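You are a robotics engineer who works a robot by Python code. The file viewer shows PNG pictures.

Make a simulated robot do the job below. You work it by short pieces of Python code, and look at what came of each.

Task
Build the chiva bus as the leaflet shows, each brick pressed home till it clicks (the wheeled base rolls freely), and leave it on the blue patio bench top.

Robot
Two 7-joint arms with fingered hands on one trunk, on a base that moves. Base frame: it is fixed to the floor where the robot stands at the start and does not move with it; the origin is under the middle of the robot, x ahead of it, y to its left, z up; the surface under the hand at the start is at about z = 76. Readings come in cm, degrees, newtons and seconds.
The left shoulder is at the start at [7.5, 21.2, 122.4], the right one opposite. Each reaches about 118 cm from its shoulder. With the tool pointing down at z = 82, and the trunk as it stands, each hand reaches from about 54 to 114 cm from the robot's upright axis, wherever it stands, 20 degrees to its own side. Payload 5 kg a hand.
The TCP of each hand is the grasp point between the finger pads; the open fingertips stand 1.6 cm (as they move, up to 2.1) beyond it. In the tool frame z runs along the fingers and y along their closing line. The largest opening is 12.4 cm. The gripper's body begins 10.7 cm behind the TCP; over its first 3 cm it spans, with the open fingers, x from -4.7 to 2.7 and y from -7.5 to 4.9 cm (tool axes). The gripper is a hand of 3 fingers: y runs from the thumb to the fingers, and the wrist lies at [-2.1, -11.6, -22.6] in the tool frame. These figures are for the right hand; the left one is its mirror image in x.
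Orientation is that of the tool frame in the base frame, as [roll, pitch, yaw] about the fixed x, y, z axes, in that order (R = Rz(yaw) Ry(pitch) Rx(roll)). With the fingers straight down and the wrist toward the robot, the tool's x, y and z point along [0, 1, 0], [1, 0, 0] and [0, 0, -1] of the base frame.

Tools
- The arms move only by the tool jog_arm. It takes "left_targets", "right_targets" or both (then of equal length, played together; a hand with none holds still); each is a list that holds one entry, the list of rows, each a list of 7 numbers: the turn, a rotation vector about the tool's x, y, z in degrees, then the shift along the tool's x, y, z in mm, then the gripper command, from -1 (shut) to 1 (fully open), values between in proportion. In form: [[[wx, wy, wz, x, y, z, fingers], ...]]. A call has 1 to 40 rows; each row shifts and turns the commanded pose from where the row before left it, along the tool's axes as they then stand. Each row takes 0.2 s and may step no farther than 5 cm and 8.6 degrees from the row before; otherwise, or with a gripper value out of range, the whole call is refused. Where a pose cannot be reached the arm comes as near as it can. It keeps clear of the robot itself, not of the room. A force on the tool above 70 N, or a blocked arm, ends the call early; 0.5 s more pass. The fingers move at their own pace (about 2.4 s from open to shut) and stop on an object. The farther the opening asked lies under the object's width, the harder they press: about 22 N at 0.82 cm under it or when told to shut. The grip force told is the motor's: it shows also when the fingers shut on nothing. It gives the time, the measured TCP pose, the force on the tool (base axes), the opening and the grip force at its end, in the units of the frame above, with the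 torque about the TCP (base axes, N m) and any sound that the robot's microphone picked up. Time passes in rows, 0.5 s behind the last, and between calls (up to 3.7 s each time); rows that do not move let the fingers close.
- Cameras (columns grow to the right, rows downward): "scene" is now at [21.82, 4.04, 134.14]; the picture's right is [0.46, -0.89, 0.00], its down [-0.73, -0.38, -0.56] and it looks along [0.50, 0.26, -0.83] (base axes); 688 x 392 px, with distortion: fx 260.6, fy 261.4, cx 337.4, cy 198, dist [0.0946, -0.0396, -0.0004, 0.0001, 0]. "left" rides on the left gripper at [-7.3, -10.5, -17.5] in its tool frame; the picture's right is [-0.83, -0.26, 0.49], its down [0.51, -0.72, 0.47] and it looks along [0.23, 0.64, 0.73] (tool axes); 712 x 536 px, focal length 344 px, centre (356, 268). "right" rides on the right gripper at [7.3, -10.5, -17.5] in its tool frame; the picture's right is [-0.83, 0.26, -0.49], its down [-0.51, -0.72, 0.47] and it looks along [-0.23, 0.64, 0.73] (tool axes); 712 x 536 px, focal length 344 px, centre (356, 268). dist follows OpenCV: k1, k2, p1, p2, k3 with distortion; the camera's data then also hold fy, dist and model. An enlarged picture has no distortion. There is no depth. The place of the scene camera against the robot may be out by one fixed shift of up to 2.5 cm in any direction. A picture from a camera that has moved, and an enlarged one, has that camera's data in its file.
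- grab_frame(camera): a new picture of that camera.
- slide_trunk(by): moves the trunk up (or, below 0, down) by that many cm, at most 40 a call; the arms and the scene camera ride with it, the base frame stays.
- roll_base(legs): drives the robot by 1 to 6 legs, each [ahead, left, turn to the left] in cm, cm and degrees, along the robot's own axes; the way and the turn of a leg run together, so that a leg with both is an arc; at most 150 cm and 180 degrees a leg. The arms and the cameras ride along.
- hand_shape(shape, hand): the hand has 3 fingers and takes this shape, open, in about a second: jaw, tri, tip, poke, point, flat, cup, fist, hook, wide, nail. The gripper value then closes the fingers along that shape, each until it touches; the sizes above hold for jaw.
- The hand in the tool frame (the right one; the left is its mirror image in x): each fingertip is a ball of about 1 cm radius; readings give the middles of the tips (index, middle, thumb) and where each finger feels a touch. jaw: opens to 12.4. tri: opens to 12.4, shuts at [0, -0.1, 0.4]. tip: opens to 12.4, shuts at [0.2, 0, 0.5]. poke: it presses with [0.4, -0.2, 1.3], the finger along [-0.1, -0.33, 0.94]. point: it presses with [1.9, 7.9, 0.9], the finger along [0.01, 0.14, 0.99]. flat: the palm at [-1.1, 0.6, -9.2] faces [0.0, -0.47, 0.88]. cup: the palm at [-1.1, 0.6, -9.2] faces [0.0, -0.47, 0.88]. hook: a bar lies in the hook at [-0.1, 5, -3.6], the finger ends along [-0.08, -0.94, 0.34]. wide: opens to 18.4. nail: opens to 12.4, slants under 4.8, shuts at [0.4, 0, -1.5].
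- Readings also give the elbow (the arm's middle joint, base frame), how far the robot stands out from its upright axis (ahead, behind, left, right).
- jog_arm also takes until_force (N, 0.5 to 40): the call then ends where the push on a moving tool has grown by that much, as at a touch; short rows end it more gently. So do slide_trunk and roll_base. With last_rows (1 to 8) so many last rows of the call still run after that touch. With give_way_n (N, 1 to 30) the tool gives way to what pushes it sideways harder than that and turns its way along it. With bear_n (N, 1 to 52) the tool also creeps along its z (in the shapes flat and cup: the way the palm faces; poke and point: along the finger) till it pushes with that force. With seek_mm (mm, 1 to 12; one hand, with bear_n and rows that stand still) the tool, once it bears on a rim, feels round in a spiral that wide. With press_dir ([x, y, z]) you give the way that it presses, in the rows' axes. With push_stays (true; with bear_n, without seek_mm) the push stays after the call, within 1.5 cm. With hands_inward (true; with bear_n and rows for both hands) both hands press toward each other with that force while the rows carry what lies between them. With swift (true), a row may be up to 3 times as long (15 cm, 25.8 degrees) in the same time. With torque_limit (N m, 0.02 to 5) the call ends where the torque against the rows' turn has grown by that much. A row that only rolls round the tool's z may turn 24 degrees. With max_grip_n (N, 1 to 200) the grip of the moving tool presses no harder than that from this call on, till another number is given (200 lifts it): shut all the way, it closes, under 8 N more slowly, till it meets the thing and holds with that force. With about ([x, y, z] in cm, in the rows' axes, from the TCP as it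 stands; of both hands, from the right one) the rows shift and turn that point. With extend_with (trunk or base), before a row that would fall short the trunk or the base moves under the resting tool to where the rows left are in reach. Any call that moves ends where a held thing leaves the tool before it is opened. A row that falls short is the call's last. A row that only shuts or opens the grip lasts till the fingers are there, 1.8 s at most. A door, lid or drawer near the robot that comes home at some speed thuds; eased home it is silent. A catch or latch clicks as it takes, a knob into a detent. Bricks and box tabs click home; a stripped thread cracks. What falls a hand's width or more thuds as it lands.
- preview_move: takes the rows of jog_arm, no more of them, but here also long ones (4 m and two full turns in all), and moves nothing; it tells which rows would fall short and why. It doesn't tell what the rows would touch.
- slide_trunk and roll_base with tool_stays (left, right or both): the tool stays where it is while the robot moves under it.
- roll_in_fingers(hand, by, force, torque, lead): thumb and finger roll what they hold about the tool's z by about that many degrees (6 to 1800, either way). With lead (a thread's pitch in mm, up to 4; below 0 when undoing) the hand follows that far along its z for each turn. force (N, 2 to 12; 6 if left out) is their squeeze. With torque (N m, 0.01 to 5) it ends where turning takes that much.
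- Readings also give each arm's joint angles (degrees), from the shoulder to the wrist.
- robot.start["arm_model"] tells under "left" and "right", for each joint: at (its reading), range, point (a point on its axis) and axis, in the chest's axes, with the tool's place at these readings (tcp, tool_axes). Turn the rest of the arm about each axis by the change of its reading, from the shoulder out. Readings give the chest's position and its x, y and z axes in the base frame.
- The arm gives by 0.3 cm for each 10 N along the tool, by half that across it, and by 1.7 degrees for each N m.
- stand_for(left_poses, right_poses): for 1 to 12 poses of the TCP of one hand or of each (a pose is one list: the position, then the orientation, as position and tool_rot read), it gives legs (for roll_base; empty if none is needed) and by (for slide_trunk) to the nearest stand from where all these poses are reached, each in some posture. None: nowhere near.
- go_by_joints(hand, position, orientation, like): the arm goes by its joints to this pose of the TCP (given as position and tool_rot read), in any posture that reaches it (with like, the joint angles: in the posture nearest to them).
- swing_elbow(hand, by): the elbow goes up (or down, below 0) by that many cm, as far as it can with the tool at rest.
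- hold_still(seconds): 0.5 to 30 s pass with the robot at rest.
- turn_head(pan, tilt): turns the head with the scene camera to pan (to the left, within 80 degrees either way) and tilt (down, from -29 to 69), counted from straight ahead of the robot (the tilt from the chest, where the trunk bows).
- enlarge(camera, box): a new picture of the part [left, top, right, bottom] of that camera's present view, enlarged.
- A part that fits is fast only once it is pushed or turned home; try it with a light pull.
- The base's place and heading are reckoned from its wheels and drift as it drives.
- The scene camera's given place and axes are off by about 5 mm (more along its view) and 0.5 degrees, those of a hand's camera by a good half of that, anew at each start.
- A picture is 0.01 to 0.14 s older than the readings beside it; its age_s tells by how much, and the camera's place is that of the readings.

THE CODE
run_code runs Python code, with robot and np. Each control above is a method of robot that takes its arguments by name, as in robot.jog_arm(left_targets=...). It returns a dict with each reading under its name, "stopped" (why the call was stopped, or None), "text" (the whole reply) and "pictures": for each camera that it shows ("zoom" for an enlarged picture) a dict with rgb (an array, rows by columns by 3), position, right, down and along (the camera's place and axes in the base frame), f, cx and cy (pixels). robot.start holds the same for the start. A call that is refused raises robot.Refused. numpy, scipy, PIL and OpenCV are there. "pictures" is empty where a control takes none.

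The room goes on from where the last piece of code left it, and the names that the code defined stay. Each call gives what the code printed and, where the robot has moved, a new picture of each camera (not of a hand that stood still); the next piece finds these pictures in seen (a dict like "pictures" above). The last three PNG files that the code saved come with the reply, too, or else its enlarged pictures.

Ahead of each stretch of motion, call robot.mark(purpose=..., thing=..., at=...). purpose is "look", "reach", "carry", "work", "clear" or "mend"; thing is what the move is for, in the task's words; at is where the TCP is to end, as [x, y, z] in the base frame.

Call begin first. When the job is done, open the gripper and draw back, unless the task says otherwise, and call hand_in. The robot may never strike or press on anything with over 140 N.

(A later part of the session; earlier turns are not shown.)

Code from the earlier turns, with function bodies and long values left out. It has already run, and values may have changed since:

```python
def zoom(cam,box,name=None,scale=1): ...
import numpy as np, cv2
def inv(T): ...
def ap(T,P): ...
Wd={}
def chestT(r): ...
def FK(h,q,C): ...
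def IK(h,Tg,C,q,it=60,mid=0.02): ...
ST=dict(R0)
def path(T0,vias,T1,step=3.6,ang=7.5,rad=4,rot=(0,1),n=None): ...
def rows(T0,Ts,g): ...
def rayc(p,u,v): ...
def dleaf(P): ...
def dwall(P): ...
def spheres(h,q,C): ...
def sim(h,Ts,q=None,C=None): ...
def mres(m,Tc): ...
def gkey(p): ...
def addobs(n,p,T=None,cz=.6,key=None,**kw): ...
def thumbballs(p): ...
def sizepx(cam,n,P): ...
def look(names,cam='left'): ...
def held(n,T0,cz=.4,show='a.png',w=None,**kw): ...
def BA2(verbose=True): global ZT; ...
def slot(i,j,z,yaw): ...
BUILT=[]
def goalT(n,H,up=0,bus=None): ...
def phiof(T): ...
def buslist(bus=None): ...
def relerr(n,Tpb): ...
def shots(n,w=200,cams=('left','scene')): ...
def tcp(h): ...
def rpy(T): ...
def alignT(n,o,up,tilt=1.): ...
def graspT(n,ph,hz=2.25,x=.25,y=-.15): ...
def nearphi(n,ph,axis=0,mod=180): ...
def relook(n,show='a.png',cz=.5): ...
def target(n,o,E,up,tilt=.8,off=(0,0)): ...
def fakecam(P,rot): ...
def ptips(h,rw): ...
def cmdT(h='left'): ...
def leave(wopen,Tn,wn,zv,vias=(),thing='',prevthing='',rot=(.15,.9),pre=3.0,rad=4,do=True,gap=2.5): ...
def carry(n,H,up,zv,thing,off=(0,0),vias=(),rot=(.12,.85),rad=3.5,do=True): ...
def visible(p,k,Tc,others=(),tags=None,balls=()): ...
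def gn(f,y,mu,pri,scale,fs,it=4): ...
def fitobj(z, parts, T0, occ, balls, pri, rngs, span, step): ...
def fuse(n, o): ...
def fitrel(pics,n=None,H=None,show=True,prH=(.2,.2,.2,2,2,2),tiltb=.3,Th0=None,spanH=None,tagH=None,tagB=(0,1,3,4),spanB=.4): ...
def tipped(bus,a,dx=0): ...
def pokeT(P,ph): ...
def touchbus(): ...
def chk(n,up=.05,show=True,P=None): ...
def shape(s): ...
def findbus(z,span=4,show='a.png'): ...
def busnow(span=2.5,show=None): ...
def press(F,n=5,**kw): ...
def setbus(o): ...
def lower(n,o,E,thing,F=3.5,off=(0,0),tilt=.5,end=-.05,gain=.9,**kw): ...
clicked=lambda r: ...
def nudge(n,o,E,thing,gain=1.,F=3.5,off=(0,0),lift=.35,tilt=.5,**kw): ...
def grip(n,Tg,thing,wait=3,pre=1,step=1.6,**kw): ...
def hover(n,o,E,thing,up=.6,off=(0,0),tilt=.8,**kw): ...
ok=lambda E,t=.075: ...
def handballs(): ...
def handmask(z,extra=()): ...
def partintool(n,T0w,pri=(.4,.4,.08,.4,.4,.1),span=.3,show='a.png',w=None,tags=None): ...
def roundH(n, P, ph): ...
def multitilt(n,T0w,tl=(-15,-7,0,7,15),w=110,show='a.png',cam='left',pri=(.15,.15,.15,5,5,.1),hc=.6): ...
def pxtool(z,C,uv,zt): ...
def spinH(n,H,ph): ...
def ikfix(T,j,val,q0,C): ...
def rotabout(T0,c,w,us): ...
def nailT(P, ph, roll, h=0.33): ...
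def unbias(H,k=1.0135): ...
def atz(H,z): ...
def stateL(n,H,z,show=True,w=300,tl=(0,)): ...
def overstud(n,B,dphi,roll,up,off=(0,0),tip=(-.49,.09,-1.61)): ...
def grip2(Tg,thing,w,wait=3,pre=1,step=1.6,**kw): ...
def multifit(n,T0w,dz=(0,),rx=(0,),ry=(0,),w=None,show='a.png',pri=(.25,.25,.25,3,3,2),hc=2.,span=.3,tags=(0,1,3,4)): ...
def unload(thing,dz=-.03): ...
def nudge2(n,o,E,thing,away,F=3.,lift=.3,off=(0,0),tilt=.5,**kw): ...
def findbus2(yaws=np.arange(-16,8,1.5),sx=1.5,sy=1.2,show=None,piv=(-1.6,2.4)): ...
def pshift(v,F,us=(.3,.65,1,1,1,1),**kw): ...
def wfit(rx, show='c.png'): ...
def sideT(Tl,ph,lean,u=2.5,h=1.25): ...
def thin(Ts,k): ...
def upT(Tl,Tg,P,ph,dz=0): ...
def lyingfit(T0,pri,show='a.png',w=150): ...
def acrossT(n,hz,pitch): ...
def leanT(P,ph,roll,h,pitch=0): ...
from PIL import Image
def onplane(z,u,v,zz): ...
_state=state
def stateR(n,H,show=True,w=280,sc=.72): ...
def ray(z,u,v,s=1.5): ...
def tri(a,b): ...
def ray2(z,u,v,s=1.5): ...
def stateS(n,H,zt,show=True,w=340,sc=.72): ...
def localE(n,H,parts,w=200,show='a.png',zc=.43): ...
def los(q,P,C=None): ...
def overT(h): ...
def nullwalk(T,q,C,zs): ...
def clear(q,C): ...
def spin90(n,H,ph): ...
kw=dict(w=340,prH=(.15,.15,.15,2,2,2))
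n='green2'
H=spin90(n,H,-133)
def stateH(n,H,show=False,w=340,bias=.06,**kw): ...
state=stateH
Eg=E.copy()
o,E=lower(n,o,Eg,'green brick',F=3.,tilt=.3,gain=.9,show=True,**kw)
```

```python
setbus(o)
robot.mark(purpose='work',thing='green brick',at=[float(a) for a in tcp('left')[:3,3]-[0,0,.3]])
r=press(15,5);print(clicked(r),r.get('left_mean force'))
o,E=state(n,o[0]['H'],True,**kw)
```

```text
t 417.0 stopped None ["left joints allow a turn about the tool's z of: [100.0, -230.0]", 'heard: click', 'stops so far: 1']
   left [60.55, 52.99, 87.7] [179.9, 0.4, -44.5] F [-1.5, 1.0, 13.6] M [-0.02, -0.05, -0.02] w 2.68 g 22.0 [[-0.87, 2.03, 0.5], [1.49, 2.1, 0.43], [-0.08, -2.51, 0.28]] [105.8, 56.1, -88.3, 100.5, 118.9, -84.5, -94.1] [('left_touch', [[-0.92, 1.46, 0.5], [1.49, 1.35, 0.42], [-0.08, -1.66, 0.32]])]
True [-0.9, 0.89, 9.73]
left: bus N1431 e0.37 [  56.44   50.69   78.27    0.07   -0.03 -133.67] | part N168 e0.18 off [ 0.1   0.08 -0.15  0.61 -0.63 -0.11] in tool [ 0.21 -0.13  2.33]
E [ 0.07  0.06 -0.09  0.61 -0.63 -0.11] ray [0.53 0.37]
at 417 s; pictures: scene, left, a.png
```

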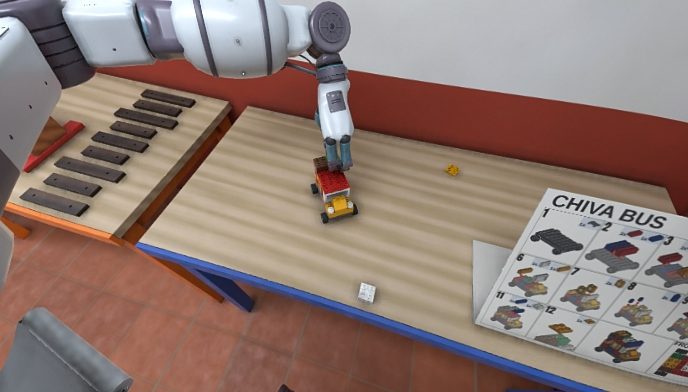

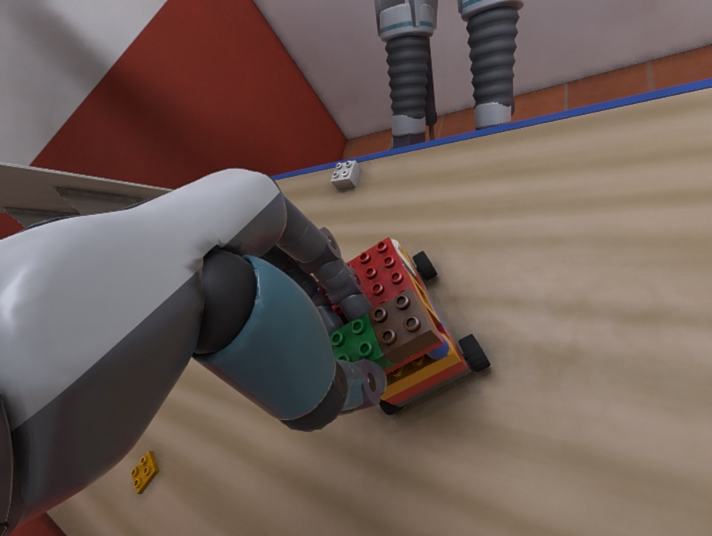

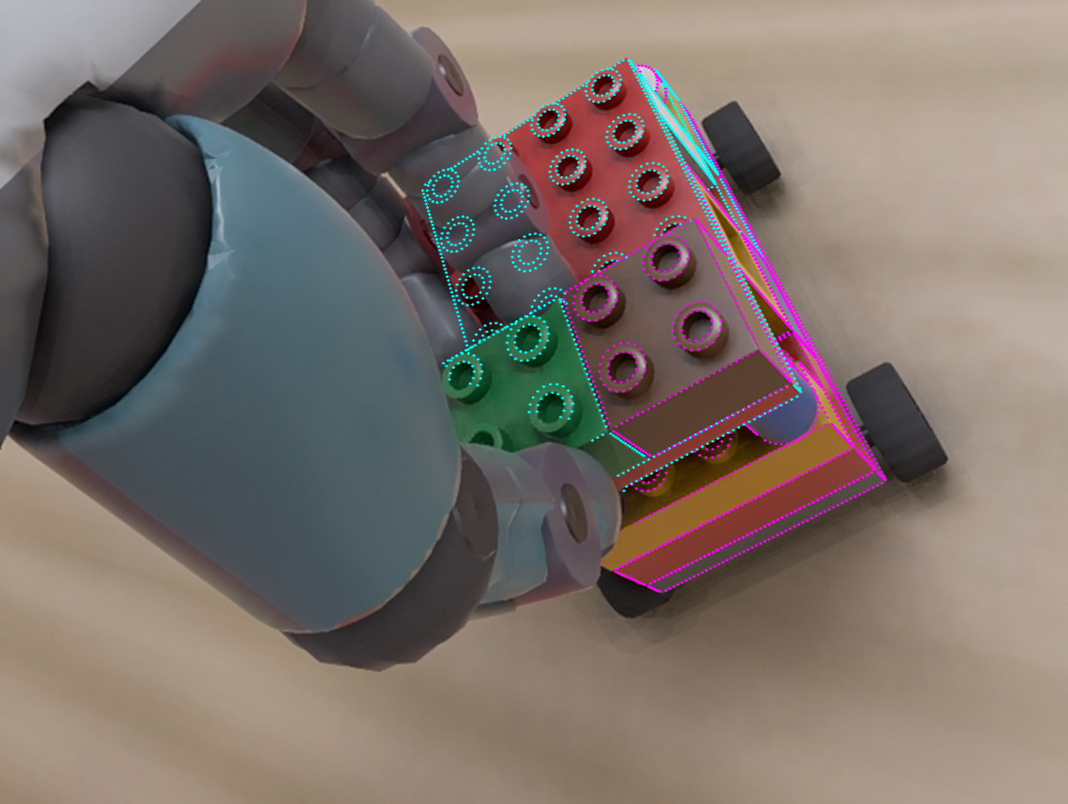

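```python
BUILT.append(n);setbus(o);state=_state
n='white';print(rpy(Wd[n]))
for ph in(-79,-169):
    Tg=graspT(n,nearphi(n,ph,0,90),2.4);Ts=leave(4.0,Tg,5.2,92.,do=False)
    q=sim('left',Ts)
    for q_,el,e in nullwalk(Ts[-1],q,chestT(ST),(105,112,119)):print('   ',q_.round(0),el,round(e,2),los(q_,Wd[n][:3,3]+[0,0,1]),clear(q_,chestT(ST)))
```

```text
[ 38.27  32.91  75.89   0.     0.   -79.37]
  cmd-meas [-0.07  0.16 -0.76] [-0.16 -0.06  0.27] 6
left leaf (18.2, 'hand', 14) wall (9.0, 'fore', 0) err 3.6 q [ 86.  56. -94. 141.  49. -49.  10.] elbow [ 32.45  88.07 106.57]
left hand would fall short: row 10, 11 (row 10: joint 4 at its end (1 is at the shoulder); short by 0.6 cm and 1.0 degrees; another posture of the arm reaches the last pose; with extend_with the robot looks for a place from which the rows are in reach)
left fingertips at the last pose, as now bent (base frame): [[37.6, 30.5, 77.8], [39.9, 30.9, 77.9], [37.5, 35.1, 78.0]]
left leaf (18.6, 'hand', 11) wall (9.0, 'fore', 0) err 3.6 q [ 89.  57. -93. 143.  52. -50.  11.] elbow [ 33.04  88.31 108.14]
    [ 81.  57. -84. 143.  53. -54.   7.] [ 31.08  88.24 105.  ] 0.27 [('hand', (4.9, 'fore')), ('scene', (0.9, 'palm'))] (18.6, 'hand', 38.9)
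    [  99.   56. -104.  143.   50.  -46.   16.] [ 35.36  87.96 112.  ] 0.28 [('hand', (4.9, 'fore')), ('scene', (0.9, 'palm'))] (18.6, 'hand', 34.8)
    [ 115.   52. -121.  143.   44.  -38.   27.] [ 39.35  86.11 119.  ] 0.29 [('hand', (4.9, 'fore')), ('scene', (0.9, 'palm'))] (18.6, 'hand', 31.2)
  cmd-meas [-0.07  0.16 -0.76] [-0.16 -0.06  0.27] 6
left leaf (14.1, 'fore', 14) wall (9.0, 'fore', 0) err 0.0 q [ 96.  38. -95. 123. 102. -81. -87.] elbow [ 44.53  76.73 106.9 ]
every row is in reach
left fingertips at the last pose, as now bent (base frame): [[35.9, 33.7, 77.8], [36.3, 31.3, 77.9], [40.5, 33.7, 78.0]]
left leaf (14.4, 'fore', 13) wall (9.0, 'fore', 0) err 0.0 q [ 98.  38. -94. 125. 104. -82. -86.] elbow [ 44.96  76.97 108.4 ]
    [ 92.  38. -87. 125. 102. -86. -84.] [ 43.46  77.   105.  ] 0.01 [('hand', (-1.0, 'fore')), ('scene', (2.3, 'palm'))] (14.4, 'fore', 29.0)
    [ 104.   37. -101.  125.  107.  -76.  -87.] [ 46.4   76.59 111.99] 0.0 [('hand', (0.5, 'fore')), ('scene', (2.3, 'palm'))] (14.4, 'fore', 26.2)
    [ 115.   35. -113.  125.  113.  -67.  -91.] [ 48.79  74.79 118.99] 0.0 [('hand', (2.1, 'fore')), ('scene', (2.3, 'palm'))] (14.4, 'fore', 24.2)
at 417 s; pictures: scene
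```

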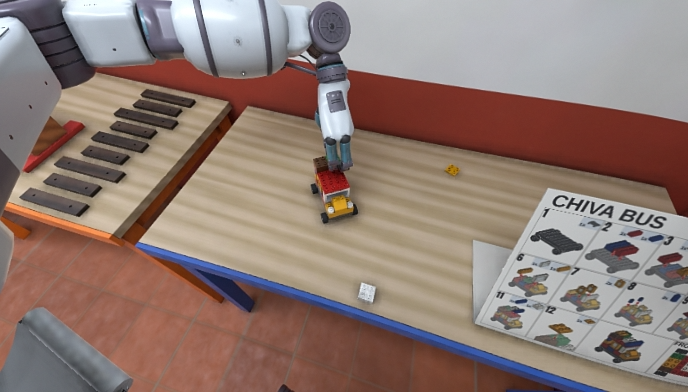

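```python
Tg=graspT(n,nearphi(n,-169,0,90),2.4)
r=leave(4.0,Tg,5.2,91.5,thing='white brick',prevthing='green brick',pre=3.,rad=6)
dz=relook(n);print(dz,rpy(Wd[n]))
```

```text
cmd-meas [-0.07  0.16 -0.76] [-0.16 -0.06  0.27] 6
left leaf (14.1, 'fore', 14) wall (9.0, 'fore', 0) err 0.0 q [ 96.  38. -95. 123. 102. -81. -87.] elbow [ 44.52  76.74 106.88]
  release [1.0, 0.4, 0.0] 3.95 []
t 421.5 stopped None ["left joints allow a turn about the tool's z of: [150.0, -90.0]", 'stops so far: 1']
   left [37.96, 33.14, 81.27] [179.6, 0.3, -79.2] F [0.8, 0.3, 0.5] M [-0.03, -0.01, 0.01] w 5.18 g 0.0 [[-0.86, 3.54, 0.52], [1.6, 3.56, 0.48], [-0.02, -3.65, 0.3]] [100.4, 37.8, -96.8, 124.9, 105.7, -79.4, -85.9] []
  elbow [45.84, 76.69, 109.79] err [-0.09 -0.14  0.14]
white 248 0.28 moved [ 0.07 -0.09  0.11] -0.05
0.105815491218479 [ 38.32  32.8   75.89   0.     0.   -79.42]
at 421 s; pictures: scene, left, a.png
```

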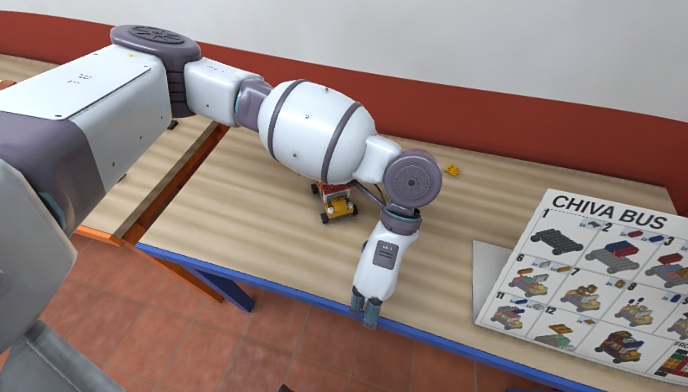

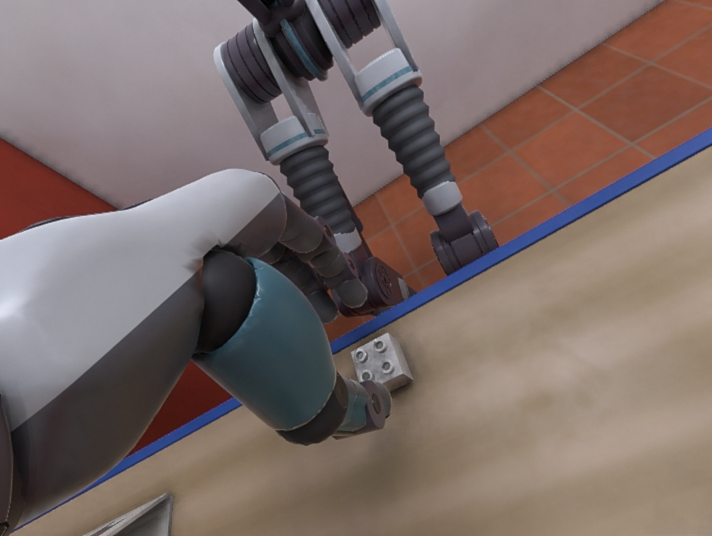

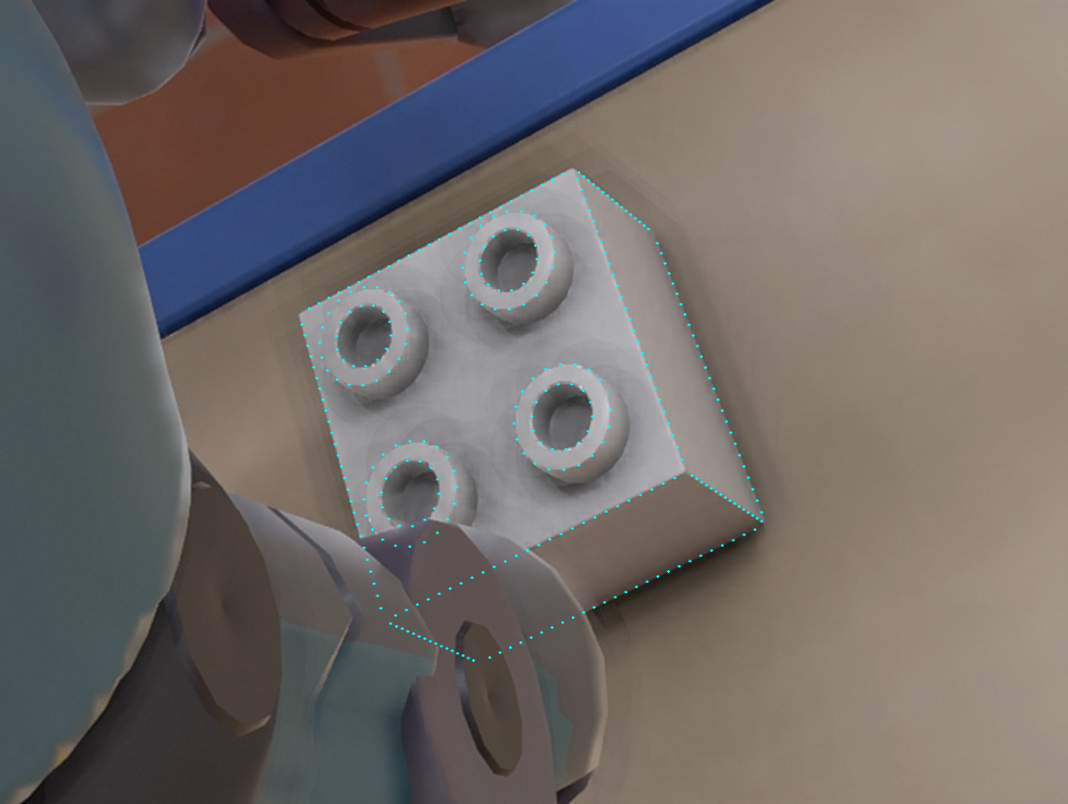

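```python
Tg=graspT(n,nearphi(n,-169,0,90),2.36+dz*.8,x=.25)
r=grip(n,Tg,'white brick',wait=4);print(tcp('left')[:3,3]-Tg[:3,3])
H=multifit(n,Wd[n],dz=(0,.3),hc=1.5);print(H[:3,3],rpy(tcp('left')@H))
H=spin90(n,H,-44);Ts=carry(n,H,1.25,91.,'white brick',rot=(.12,.9),do=False)
```

```text
t 424.5 stopped None ["left joints allow a turn about the tool's z of: [160.0, -100.0]", 'stops so far: 1']
   left [38.14, 33.2, 78.21] [-179.9, 0.0, -79.7] F [0.7, 0.1, 0.0] M [0.03, 0.04, 0.03] w 2.79 g 22.6 [[-0.74, 2.13, 0.38], [1.57, 2.25, 0.52], [0.0, -2.53, 0.33]] [98.1, 37.5, -98.0, 123.2, 102.4, -78.6, -87.8] [('left_touch', [[-0.91, 1.51, 0.39], [1.56, 1.36, 0.42], [0.01, -1.73, 0.31]])]
[-0.01  0.14 -0.04]
0.39 0 0 0 170 0.28 [ 38.37  32.89  75.98   0.24   0.04 -79.57] [ 0.3  -0.2   2.32]
0.39 0.3 0 0 170 0.27 [ 38.38  32.9   75.99   0.28   0.04 -79.56] [ 0.29 -0.2   2.31]
[ 0.3  -0.2   2.32] [ 38.37  32.89  75.98   0.24   0.04 -79.57]
  cmd-meas [ 0.17  0.02 -0.02] [ 0.17  0.01 -0.22] 6
left leaf (14.2, 'fore', 0) wall (26.6, 'palm', 22) err 0.0 q [ 94.  74. -79. 132.  65. -49.  19.] elbow [ 23.19  95.23 116.28]
phi -43.854717212640544 24
every row is in reach
left fingertips at the last pose, as now bent (base frame): [[57.3, 48.3, 88.6], [59.1, 49.9, 88.7], [54.6, 52.0, 88.7]]
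at 425 s; pictures: scene, left, a.png
```

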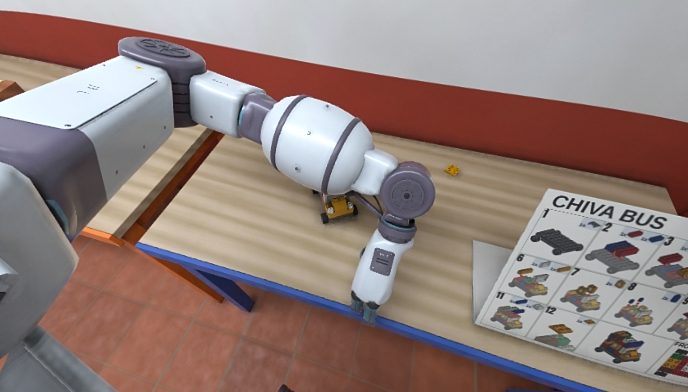

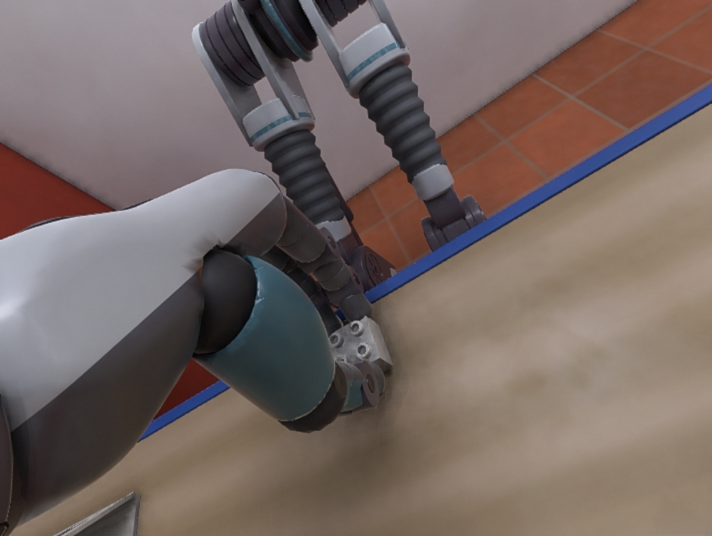

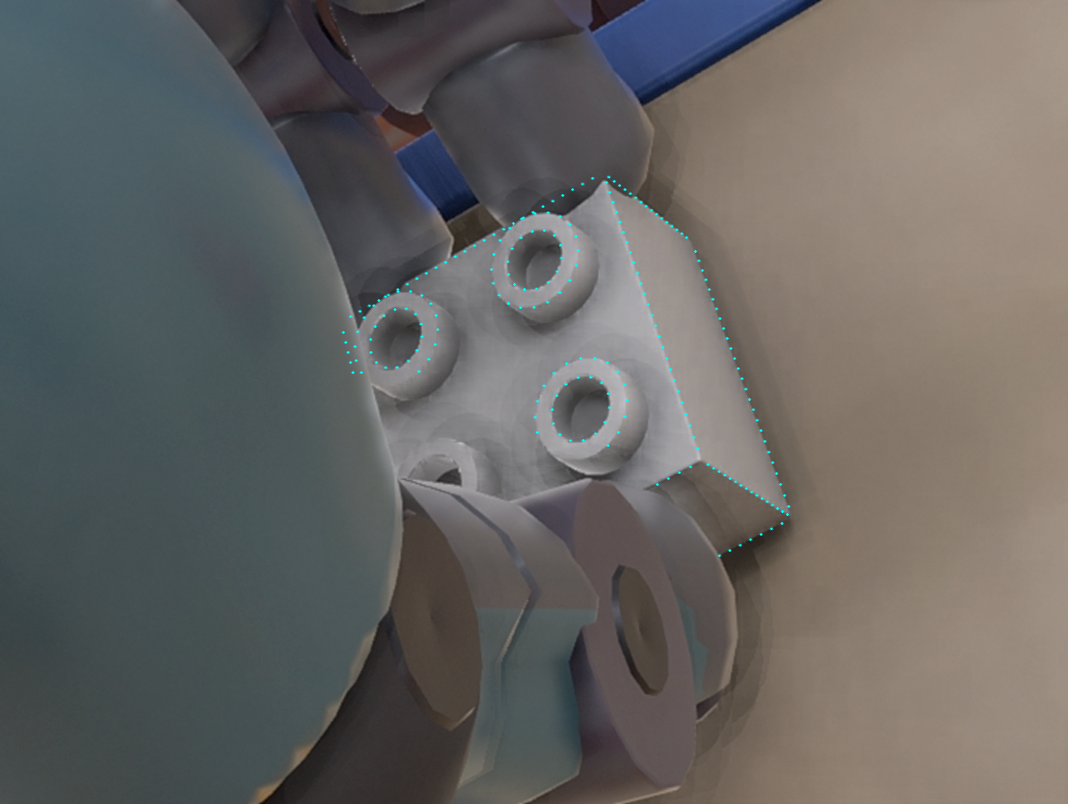

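```python
r=carry(n,H,1.25,90.8,'white brick',rot=(.12,.9),rad=4)
busnow(span=1.5)
o,E=state(n,H,True,**kw)
z=zoom('right',[290,455,430,530]);Image.fromarray(z['rgb']).save('c.png')
```

```text
cmd-meas [ 0.17  0.02 -0.02] [ 0.17  0.01 -0.22] 6
left leaf (14.2, 'fore', 0) wall (26.6, 'palm', 22) err 0.0 q [ 94.  74. -79. 132.  65. -49.  19.] elbow [ 23.18  95.23 116.26]
phi -43.854717212640544 24
t 429.7 stopped None ["left joints allow a turn about the tool's z of: [200.0, -130.0]", 'stops so far: 1']
   left [56.37, 50.36, 89.1] [179.9, -0.3, 46.2] F [0.2, 0.6, 0.2] M [-0.01, 0.01, -0.01] w 2.79 g 22.0 [[-0.74, 2.13, 0.38], [1.57, 2.25, 0.52], [0.0, -2.53, 0.33]] [101.7, 74.2, -88.2, 132.3, 64.7, -47.3, 20.3] [('left_touch', [[-0.94, 1.45, 0.4], [1.61, 1.46, 0.39], [0.02, -1.68, 0.28]])]
  elbow [23.44, 95.36, 118.09] err [0.07 0.07 0.13]
[array([284. ,   0.1,  -0.2,   0. ]), array([263.89,   0.2 ,  -0.2 ,   0.  ])] [array([201.35,   1.4 ,  -0.1 ,   0.  ])]
scene: bus N1888 e0.28 [  56.17   50.7    78.22   -0.01    0.07 -133.98]
bus [  56.19   50.71   78.13    0.      0.   -133.98]
left: bus N1713 e0.38 [  56.26   50.9    78.25   -0.03    0.13 -134.06] | part N173 e0.27 off [-0.09  0.23  1.34 -0.07  0.37  0.32] in tool [ 0.28 -0.24  2.24]
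scene: bus N1604 e0.27 [  56.2    50.71   78.19   -0.03    0.04 -133.97] | part N204 e0.24 off [-0.1   0.23  1.38 -0.05  1.08  0.32] in tool [ 0.12 -0.16  2.26]
fused [-0.09  0.23  1.36 -0.06  0.64  0.32] sd [0.03 0.02 0.03 0.27 0.24 0.19] chi2 5.3
at 430 s; pictures: scene, left, a.png, b.png, c.png
```

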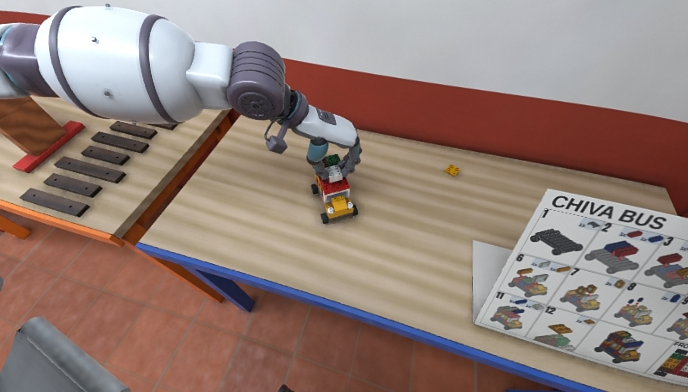

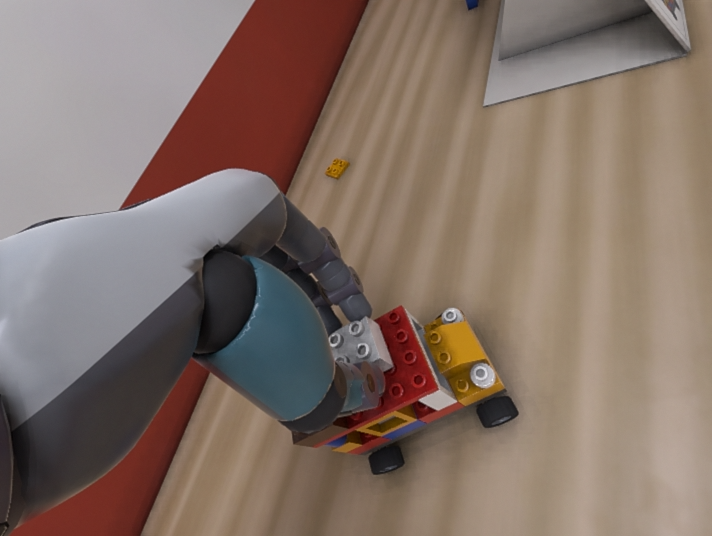

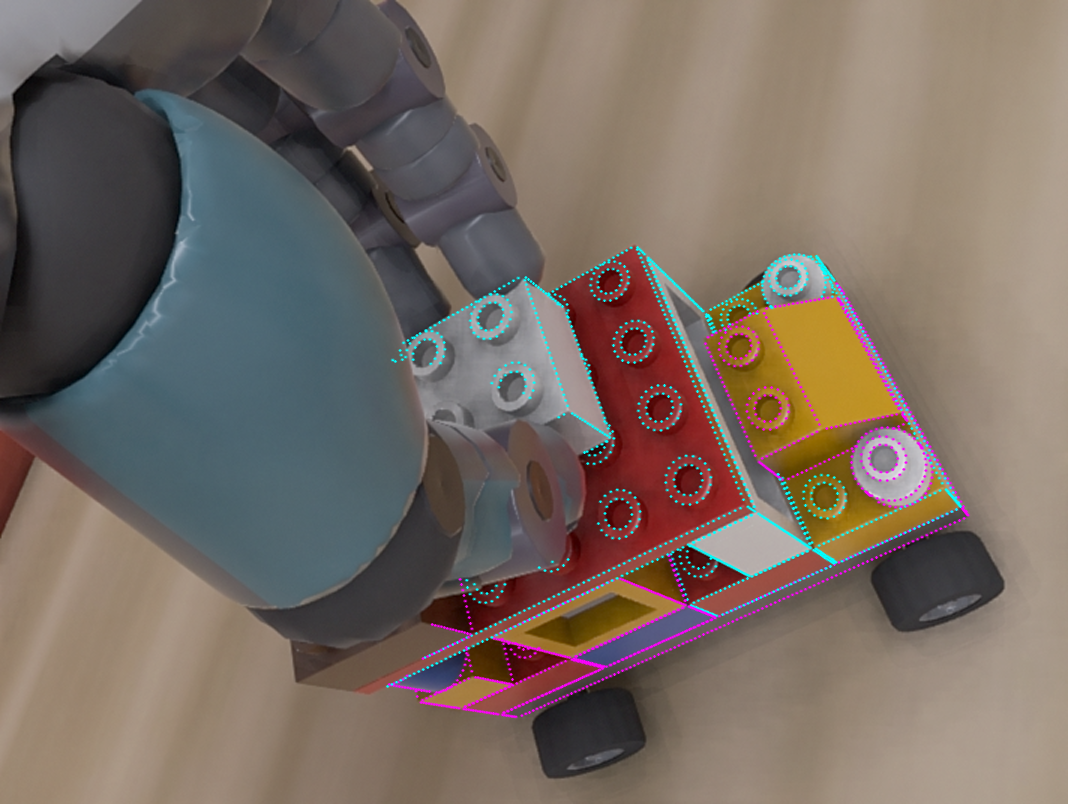

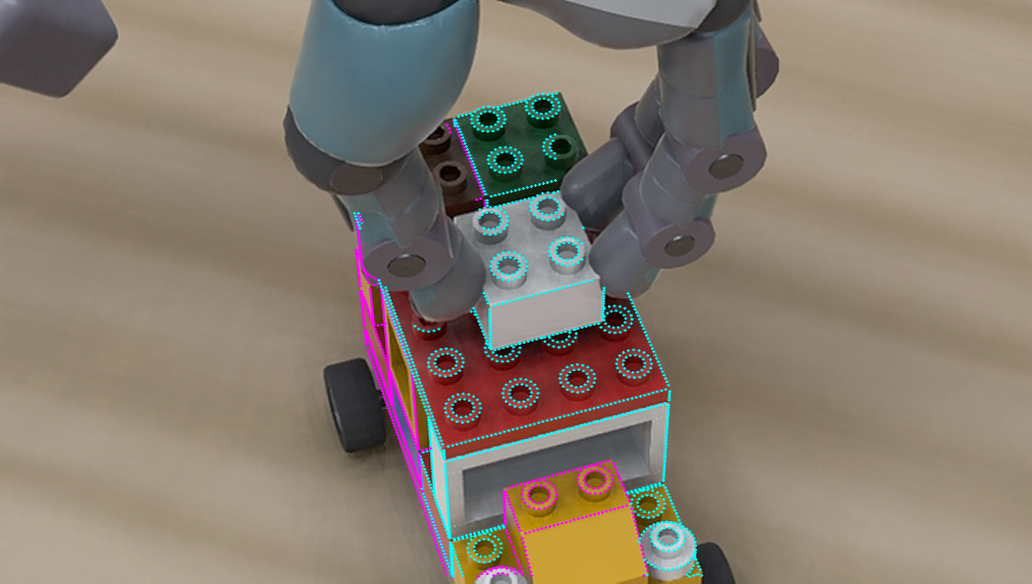

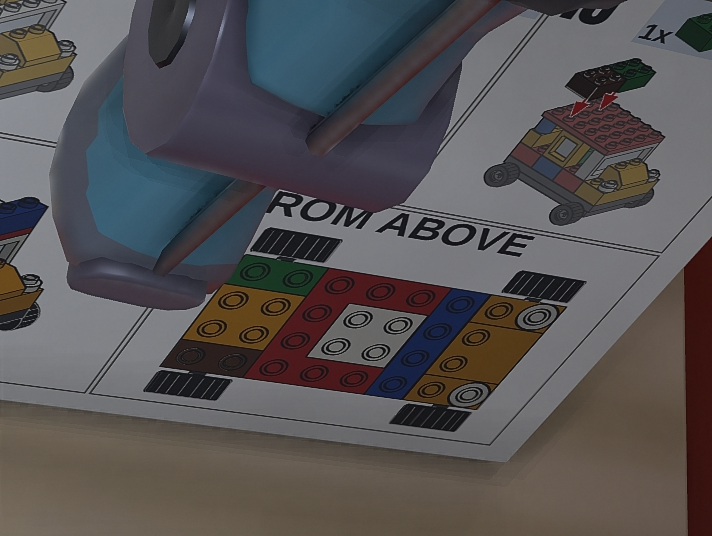

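```python
Eg=E.copy();Eg[:2]*=.85
o,E=hover(n,o,Eg,'white brick',up=.68,tilt=.6,show=False,**kw)
o,E=lower(n,o,E,'white brick',F=3.,tilt=.3,gain=.8,show=True,**kw)
```

```text
t 430.9 stopped None ["left joints allow a turn about the tool's z of: [200.0, -130.0]", 'stops so far: 1']
   left [56.22, 50.46, 88.41] [180.0, 0.1, 45.7] F [-0.1, 1.0, 0.2] M [0.03, -0.02, 0.01] w 2.79 g 22.2 [[-0.74, 2.13, 0.38], [1.57, 2.25, 0.52], [0.0, -2.53, 0.33]] [101.1, 74.2, -88.4, 131.8, 65.1, -46.5, 19.3] [('left_touch', [[-0.96, 1.47, 0.43], [1.62, 1.37, 0.41], [-0.02, -1.75, 0.22]])]
left: bus N1632 e0.39 [  56.25   50.91   78.25   -0.09    0.05 -134.08] | part N169 e0.27 off [-0.01  0.06  0.66 -0.12 -0.3  -0.19] in tool [ 0.26 -0.26  2.22]
scene: bus N1445 e0.27 [  56.17   50.7    78.21   -0.06    0.07 -134.  ] | part N200 e0.24 off [-0.05  0.08  0.67 -0.23  0.61 -0.07] in tool [ 0.09 -0.16  2.25]
fused [-0.03  0.08  0.65 -0.12  0.03 -0.16] sd [0.02 0.02 0.03 0.26 0.23 0.19] chi2 8.3
t 432.5 stopped stopped in row 6 (left hand): the force on the tool changed by as much as was asked; the commanded pose now lies on the row's line, as far along as the tool got ["left joints allow a turn about the tool's z of: [200.0, -130.0]", 'stops so far: 1', "stopped in row 6 (left hand): the force on the tool changed by as much as was asked; the commanded pose now lies on the row's line, as far along as the tool got"]
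   left [56.09, 50.41, 88.07] [180.0, 0.1, 45.7] F [-0.5, 0.2, 0.2] M [0.01, -0.02, 0.01] w 2.79 g 21.9 [[-0.74, 2.13, 0.38], [1.57, 2.25, 0.52], [0.0, -2.53, 0.33]] [100.6, 74.2, -88.4, 131.9, 64.6, -46.3, 19.4] [('left_touch', [[-0.94, 1.52, 0.4], [1.61, 1.41, 0.4], [-0.06, -1.76, 0.36]])]
left: bus N1609 e0.39 [  56.28   50.74   78.37   -0.04    0.03 -134.22] | part N174 e0.27 off [ 0.02 -0.03  0.35 -0.32  0.19 -0.3 ] in tool [ 0.28 -0.27  2.21]
scene: bus N1370 e0.28 [  56.13   50.66   78.21   -0.03    0.03 -134.1 ] | part N205 e0.25 off [ 0.03 -0.01  0.4  -0.16  1.04 -0.11] in tool [ 0.11 -0.31  2.3 ]
fused [-0.01  0.    0.32 -0.12  0.54 -0.27] sd [0.02 0.02 0.03 0.27 0.23 0.19] chi2 10.3
at 432 s; pictures: scene, left, a.png, b.png
```

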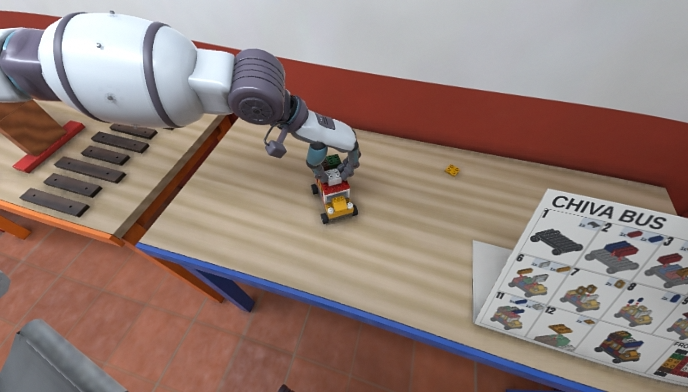

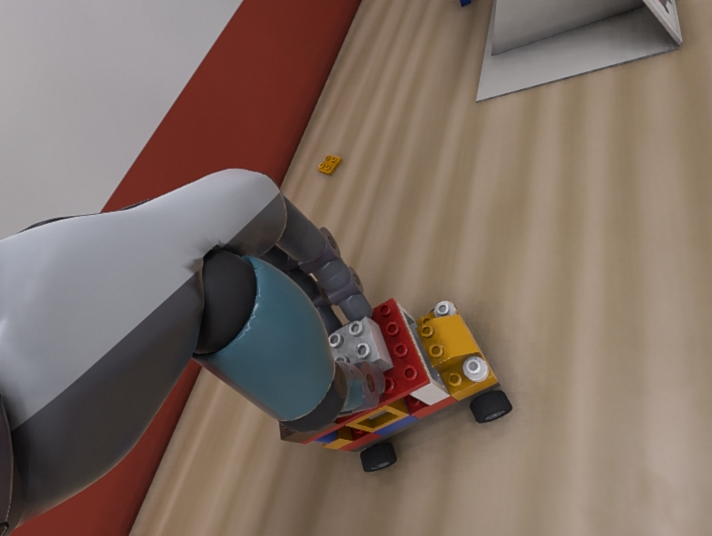

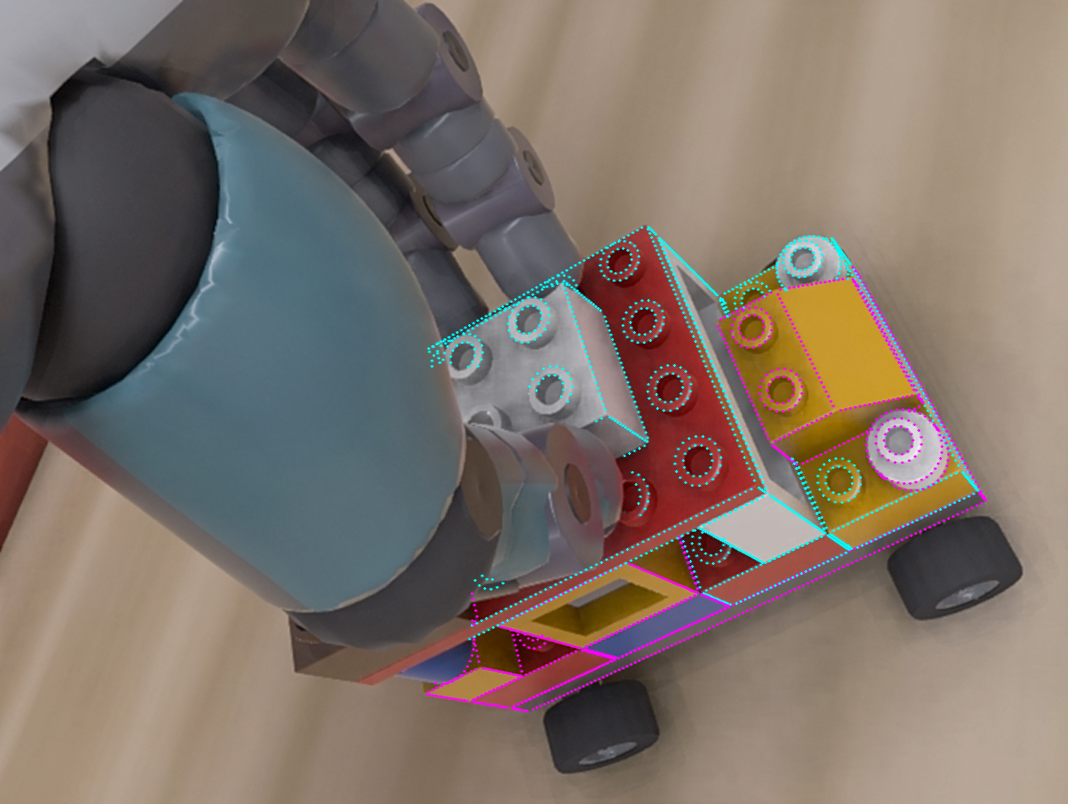

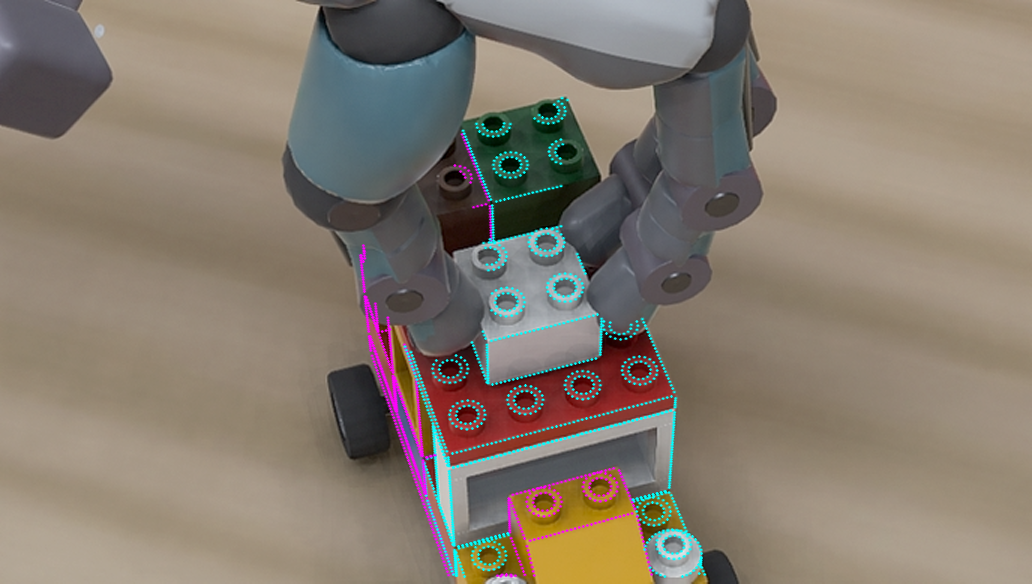

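```python
setbus(o)
robot.mark(purpose='work',thing='white brick',at=[float(a) for a in tcp('left')[:3,3]-[0,0,.3]])
r=press(16,5);print(clicked(r),r.get('left_mean force'))
o,E=state(n,o[0]['H'],True,**kw)
```

```text
t 433.7 stopped None ["left joints allow a turn about the tool's z of: [200.0, -130.0]", 'heard: click', 'stops so far: 1']
   left [56.0, 50.4, 87.6] [179.8, 0.1, 45.6] F [-1.5, -0.3, 14.7] M [0.01, 0.05, 0.03] w 2.84 g 22.0 [[-0.74, 2.13, 0.38], [1.51, 2.15, 0.4], [0.0, -2.53, 0.33]] [99.9, 74.0, -88.4, 131.6, 63.8, -45.8, 19.6] [('left_touch', [[-0.95, 1.43, 0.35], [1.51, 1.44, 0.37], [-0.02, -1.67, 0.32]])]
True [-1.01, 1.17, 10.41]
left: bus N1572 e0.37 [  56.27   50.74   78.23   -0.05   -0.   -134.1 ] | part N176 e0.34 off [ 0.01 -0.01  0.02  0.11 -0.   -0.33] in tool [ 0.28 -0.28  2.11]
scene: bus N1319 e0.29 [  56.14   50.66   78.18   -0.05    0.04 -134.1 ] | part N200 e0.22 off [-0.01  0.    0.05  0.41  0.88 -0.21] in tool [ 0.15 -0.31  2.13]
fused [-0.01  0.01  0.01  0.28  0.34 -0.26] sd [0.02 0.02 0.03 0.27 0.24 0.2 ] chi2 7.0
at 434 s; pictures: scene, left, a.png, b.png
```

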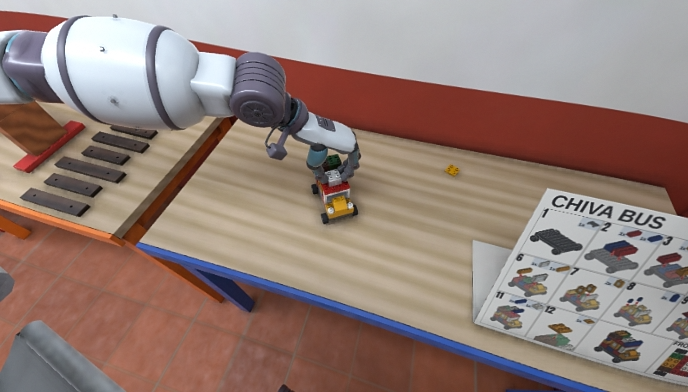

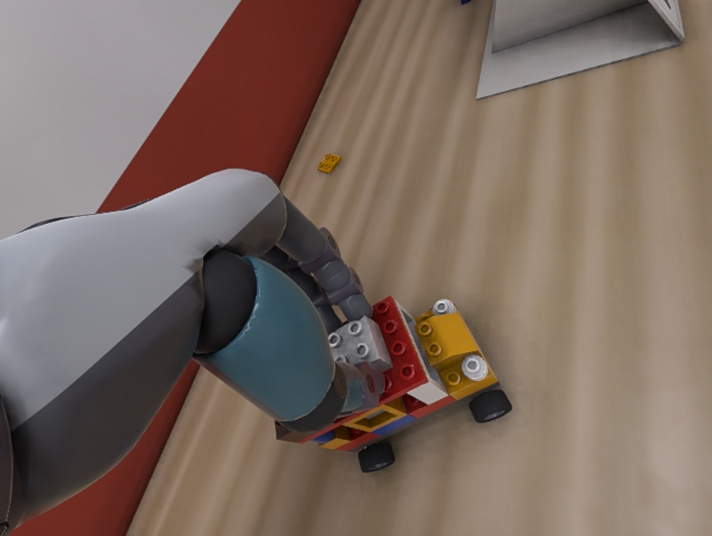

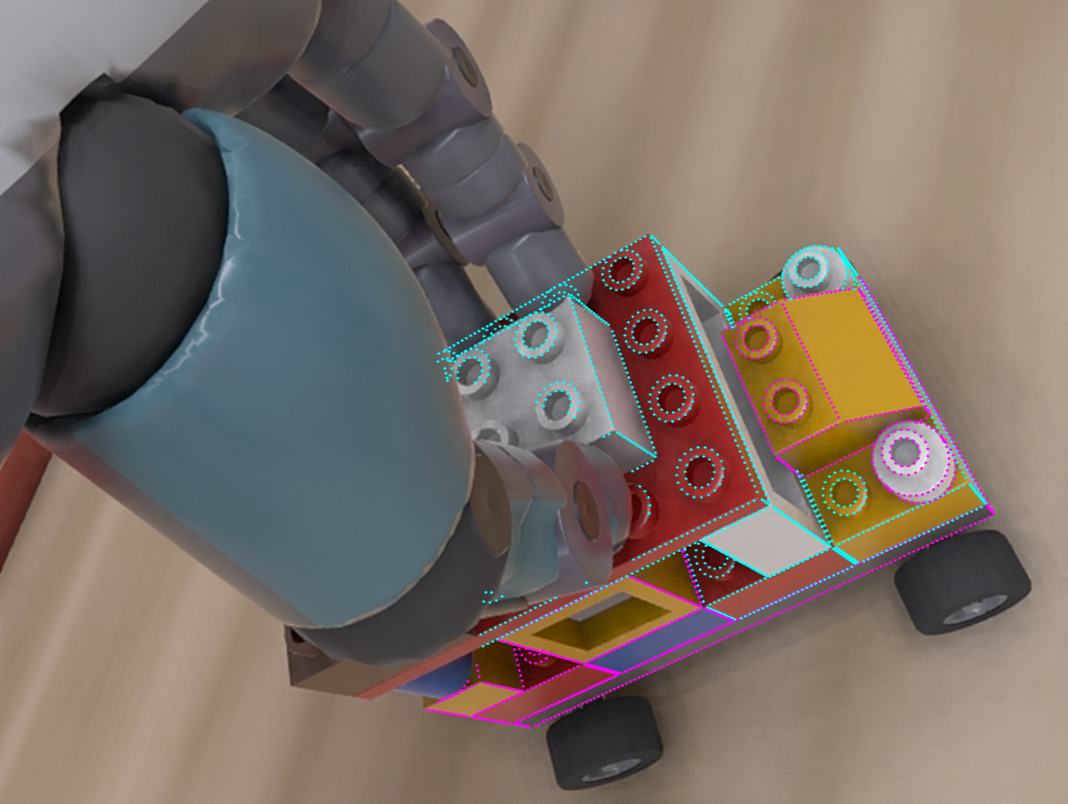

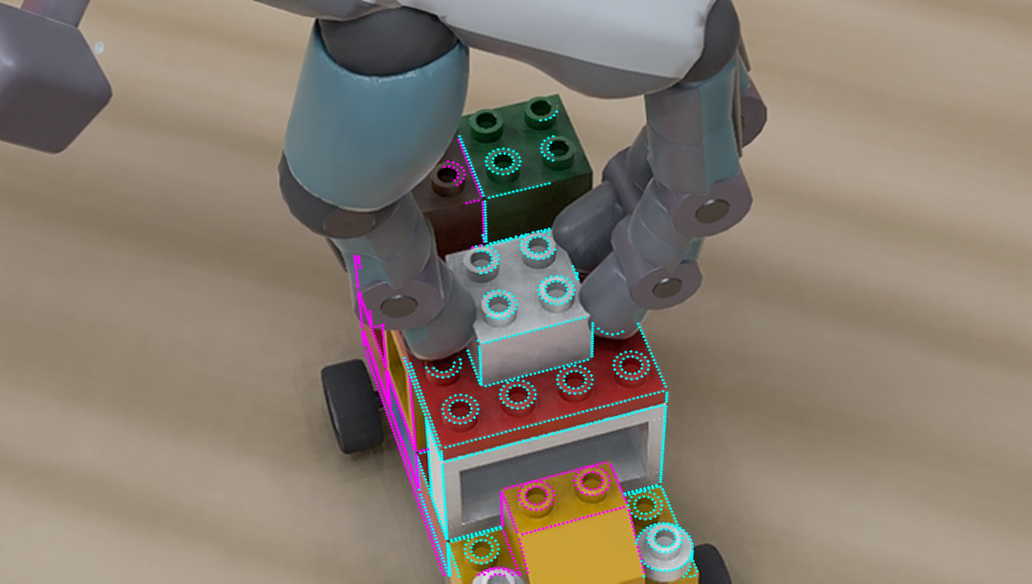

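```python
BUILT.append(n);setbus(o)
n='blue14';PAD=np.array([.03,-.1,.42]);LEAN=-17
Tg=leanT(Wd[n][:3,3],nearphi(n,-76,0,180),LEAN,1.55)
vias=[(76,32,91),(75,6,85)]
def leave2(Tn,zv,vias,pre=3.,rot=(.1,.55),rad=6):
    Tm=tcp('left');Tc=cmdT();Tp=Tn.copy();Tp[2,3]+=pre;T0=Tc.copy();T0[:3,3]=Tm[:3,3]-[0,0,.03]
    V=[np.r_[T0[:2,3],zv]]+[np.array(v,float) for v in vias]
    return Tc,T0,Tp,path(T0,V,Tp,rad=rad,rot=rot)
Tc,T0,Tp,Ts=leave2(Tg,91.5,vias);print(len(Ts))
C=chestT(ST);q=np.array(ST['left_joint angles']);qr=np.array(ST['right_joint angles']);SR=spheres('right',qr,C)+[('f',ap(tcp('right'),p),1.6) for p in([0,7.2,.4],[0,7.6,-3],[0,-7.2,.2],[0,7,-6])]
for i,T in enumerate(Ts+[Tg]):
    q,e=IK('left',T,C,q,20,mid=.002);S=spheres('left',q,C)
    dr=min((round(float(np.linalg.norm(a[1]-b[1])-a[2]-b[2]),1),a[0],b[0]) for a in S for b in SR)
    if i%2==0 or i>len(Ts)-3:print(i,T[:3,3].round(0),round(e,2),q.round(0),FK('left',q,C)[1][3].round(0),clear(q,C),dr)
print(robot.preview_move(left_targets=[rows(Tc,Ts+[Tg],0)])['text'])
```

```text
cmd-meas [-0.17  0.07 -0.75] [-0.08 -0.04 -0.11] 5
23
0 [56. 50. 89.] 0.0 [101.  74. -87. 132.  66. -47.  19.] [ 23.  95. 118.] (32.4, 'hand', 26.7) (26.3, 'up', 'up')
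2 [60. 47. 91.] 0.0 [103.  68. -85. 129.  68. -51.  21.] [ 28.  93. 117.] (28.8, 'hand', 23.7) (26.3, 'up', 'up')
4 [65. 42. 91.] 0.0 [105.  59. -85. 118.  78. -51.  10.] [ 35.  89. 116.] (25.2, 'hand', 18.6) (26.3, 'up', 'up')
6 [70. 38. 91.] 0.0 [105.  49. -84. 106.  89. -53.  -2.] [ 41.  84. 115.] (22.8, 'hand', 13.2) (26.3, 'up', 'up')
8 [74. 32. 91.] 0.0 [104.  40. -82.  93.  98. -56. -14.] [ 46.  78. 114.] (21.5, 'hand', 7.1) (26.3, 'up', 'up')
10 [76. 26. 90.] 0.0 [103.  31. -81.  84. 103. -60. -21.] [ 49.  72. 112.] (19.1, 'hand', 4.5) (26.3, 'up', 'up')
12 [75. 19. 88.] 0.0 [102.  23. -81.  77. 105. -62. -25.] [ 52.  65. 110.] (17.3, 'hand', 4.1) (25.7, 'hand', 'f')
14 [75. 12. 86.] 0.0 [101.  16. -82.  73. 103. -60. -23.] [ 53.  60. 109.] (12.6, 'cam', 5.7) (21.3, 'palm', 'f')
16 [75.  6. 85.] 0.0 [101.   9. -82.  67. 101. -58. -22.] [ 54.  54. 109.] (9.5, 'cam', 7.5) (17.3, 'cam', 'f')
18 [74. -1. 83.] 0.0 [100.   1. -83.  60. 100. -57. -21.] [ 53.  48. 108.] (7.1, 'cam', 9.6) (11.4, 'cam', 'f')
20 [73. -8. 82.] 0.0 [ 99.  -7. -83.  51.  99. -56. -23.] [ 52.  41. 108.] (4.8, 'cam', 11.9) (6.7, 'cam', 'f')
21 [ 73. -10.  81.] 0.0 [ 99. -10. -83.  48.  99. -56. -23.] [ 52.  38. 107.] (3.8, 'fore', 12.6) (5.8, 'cam', 'f')
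22 [ 73. -11.  81.] 0.0 [ 98. -12. -83.  46.  98. -56. -24.] [ 51.  37. 107.] (2.8, 'fore', 13.0) (5.5, 'cam', 'f')
23 [ 73. -11.  78.] 0.0 [ 96. -13. -83.  43.  98. -55. -27.] [ 51.  36. 106.] (2.1, 'fore', 13.0) (8.0, 'cam', 'f')
every row is in reach
left fingertips at the last pose, as now bent (base frame): [[72.2, -13.3, 77.7], [74.4, -12.8, 77.0], [71.9, -8.7, 77.6]]
at 434 s; pictures: scene
```

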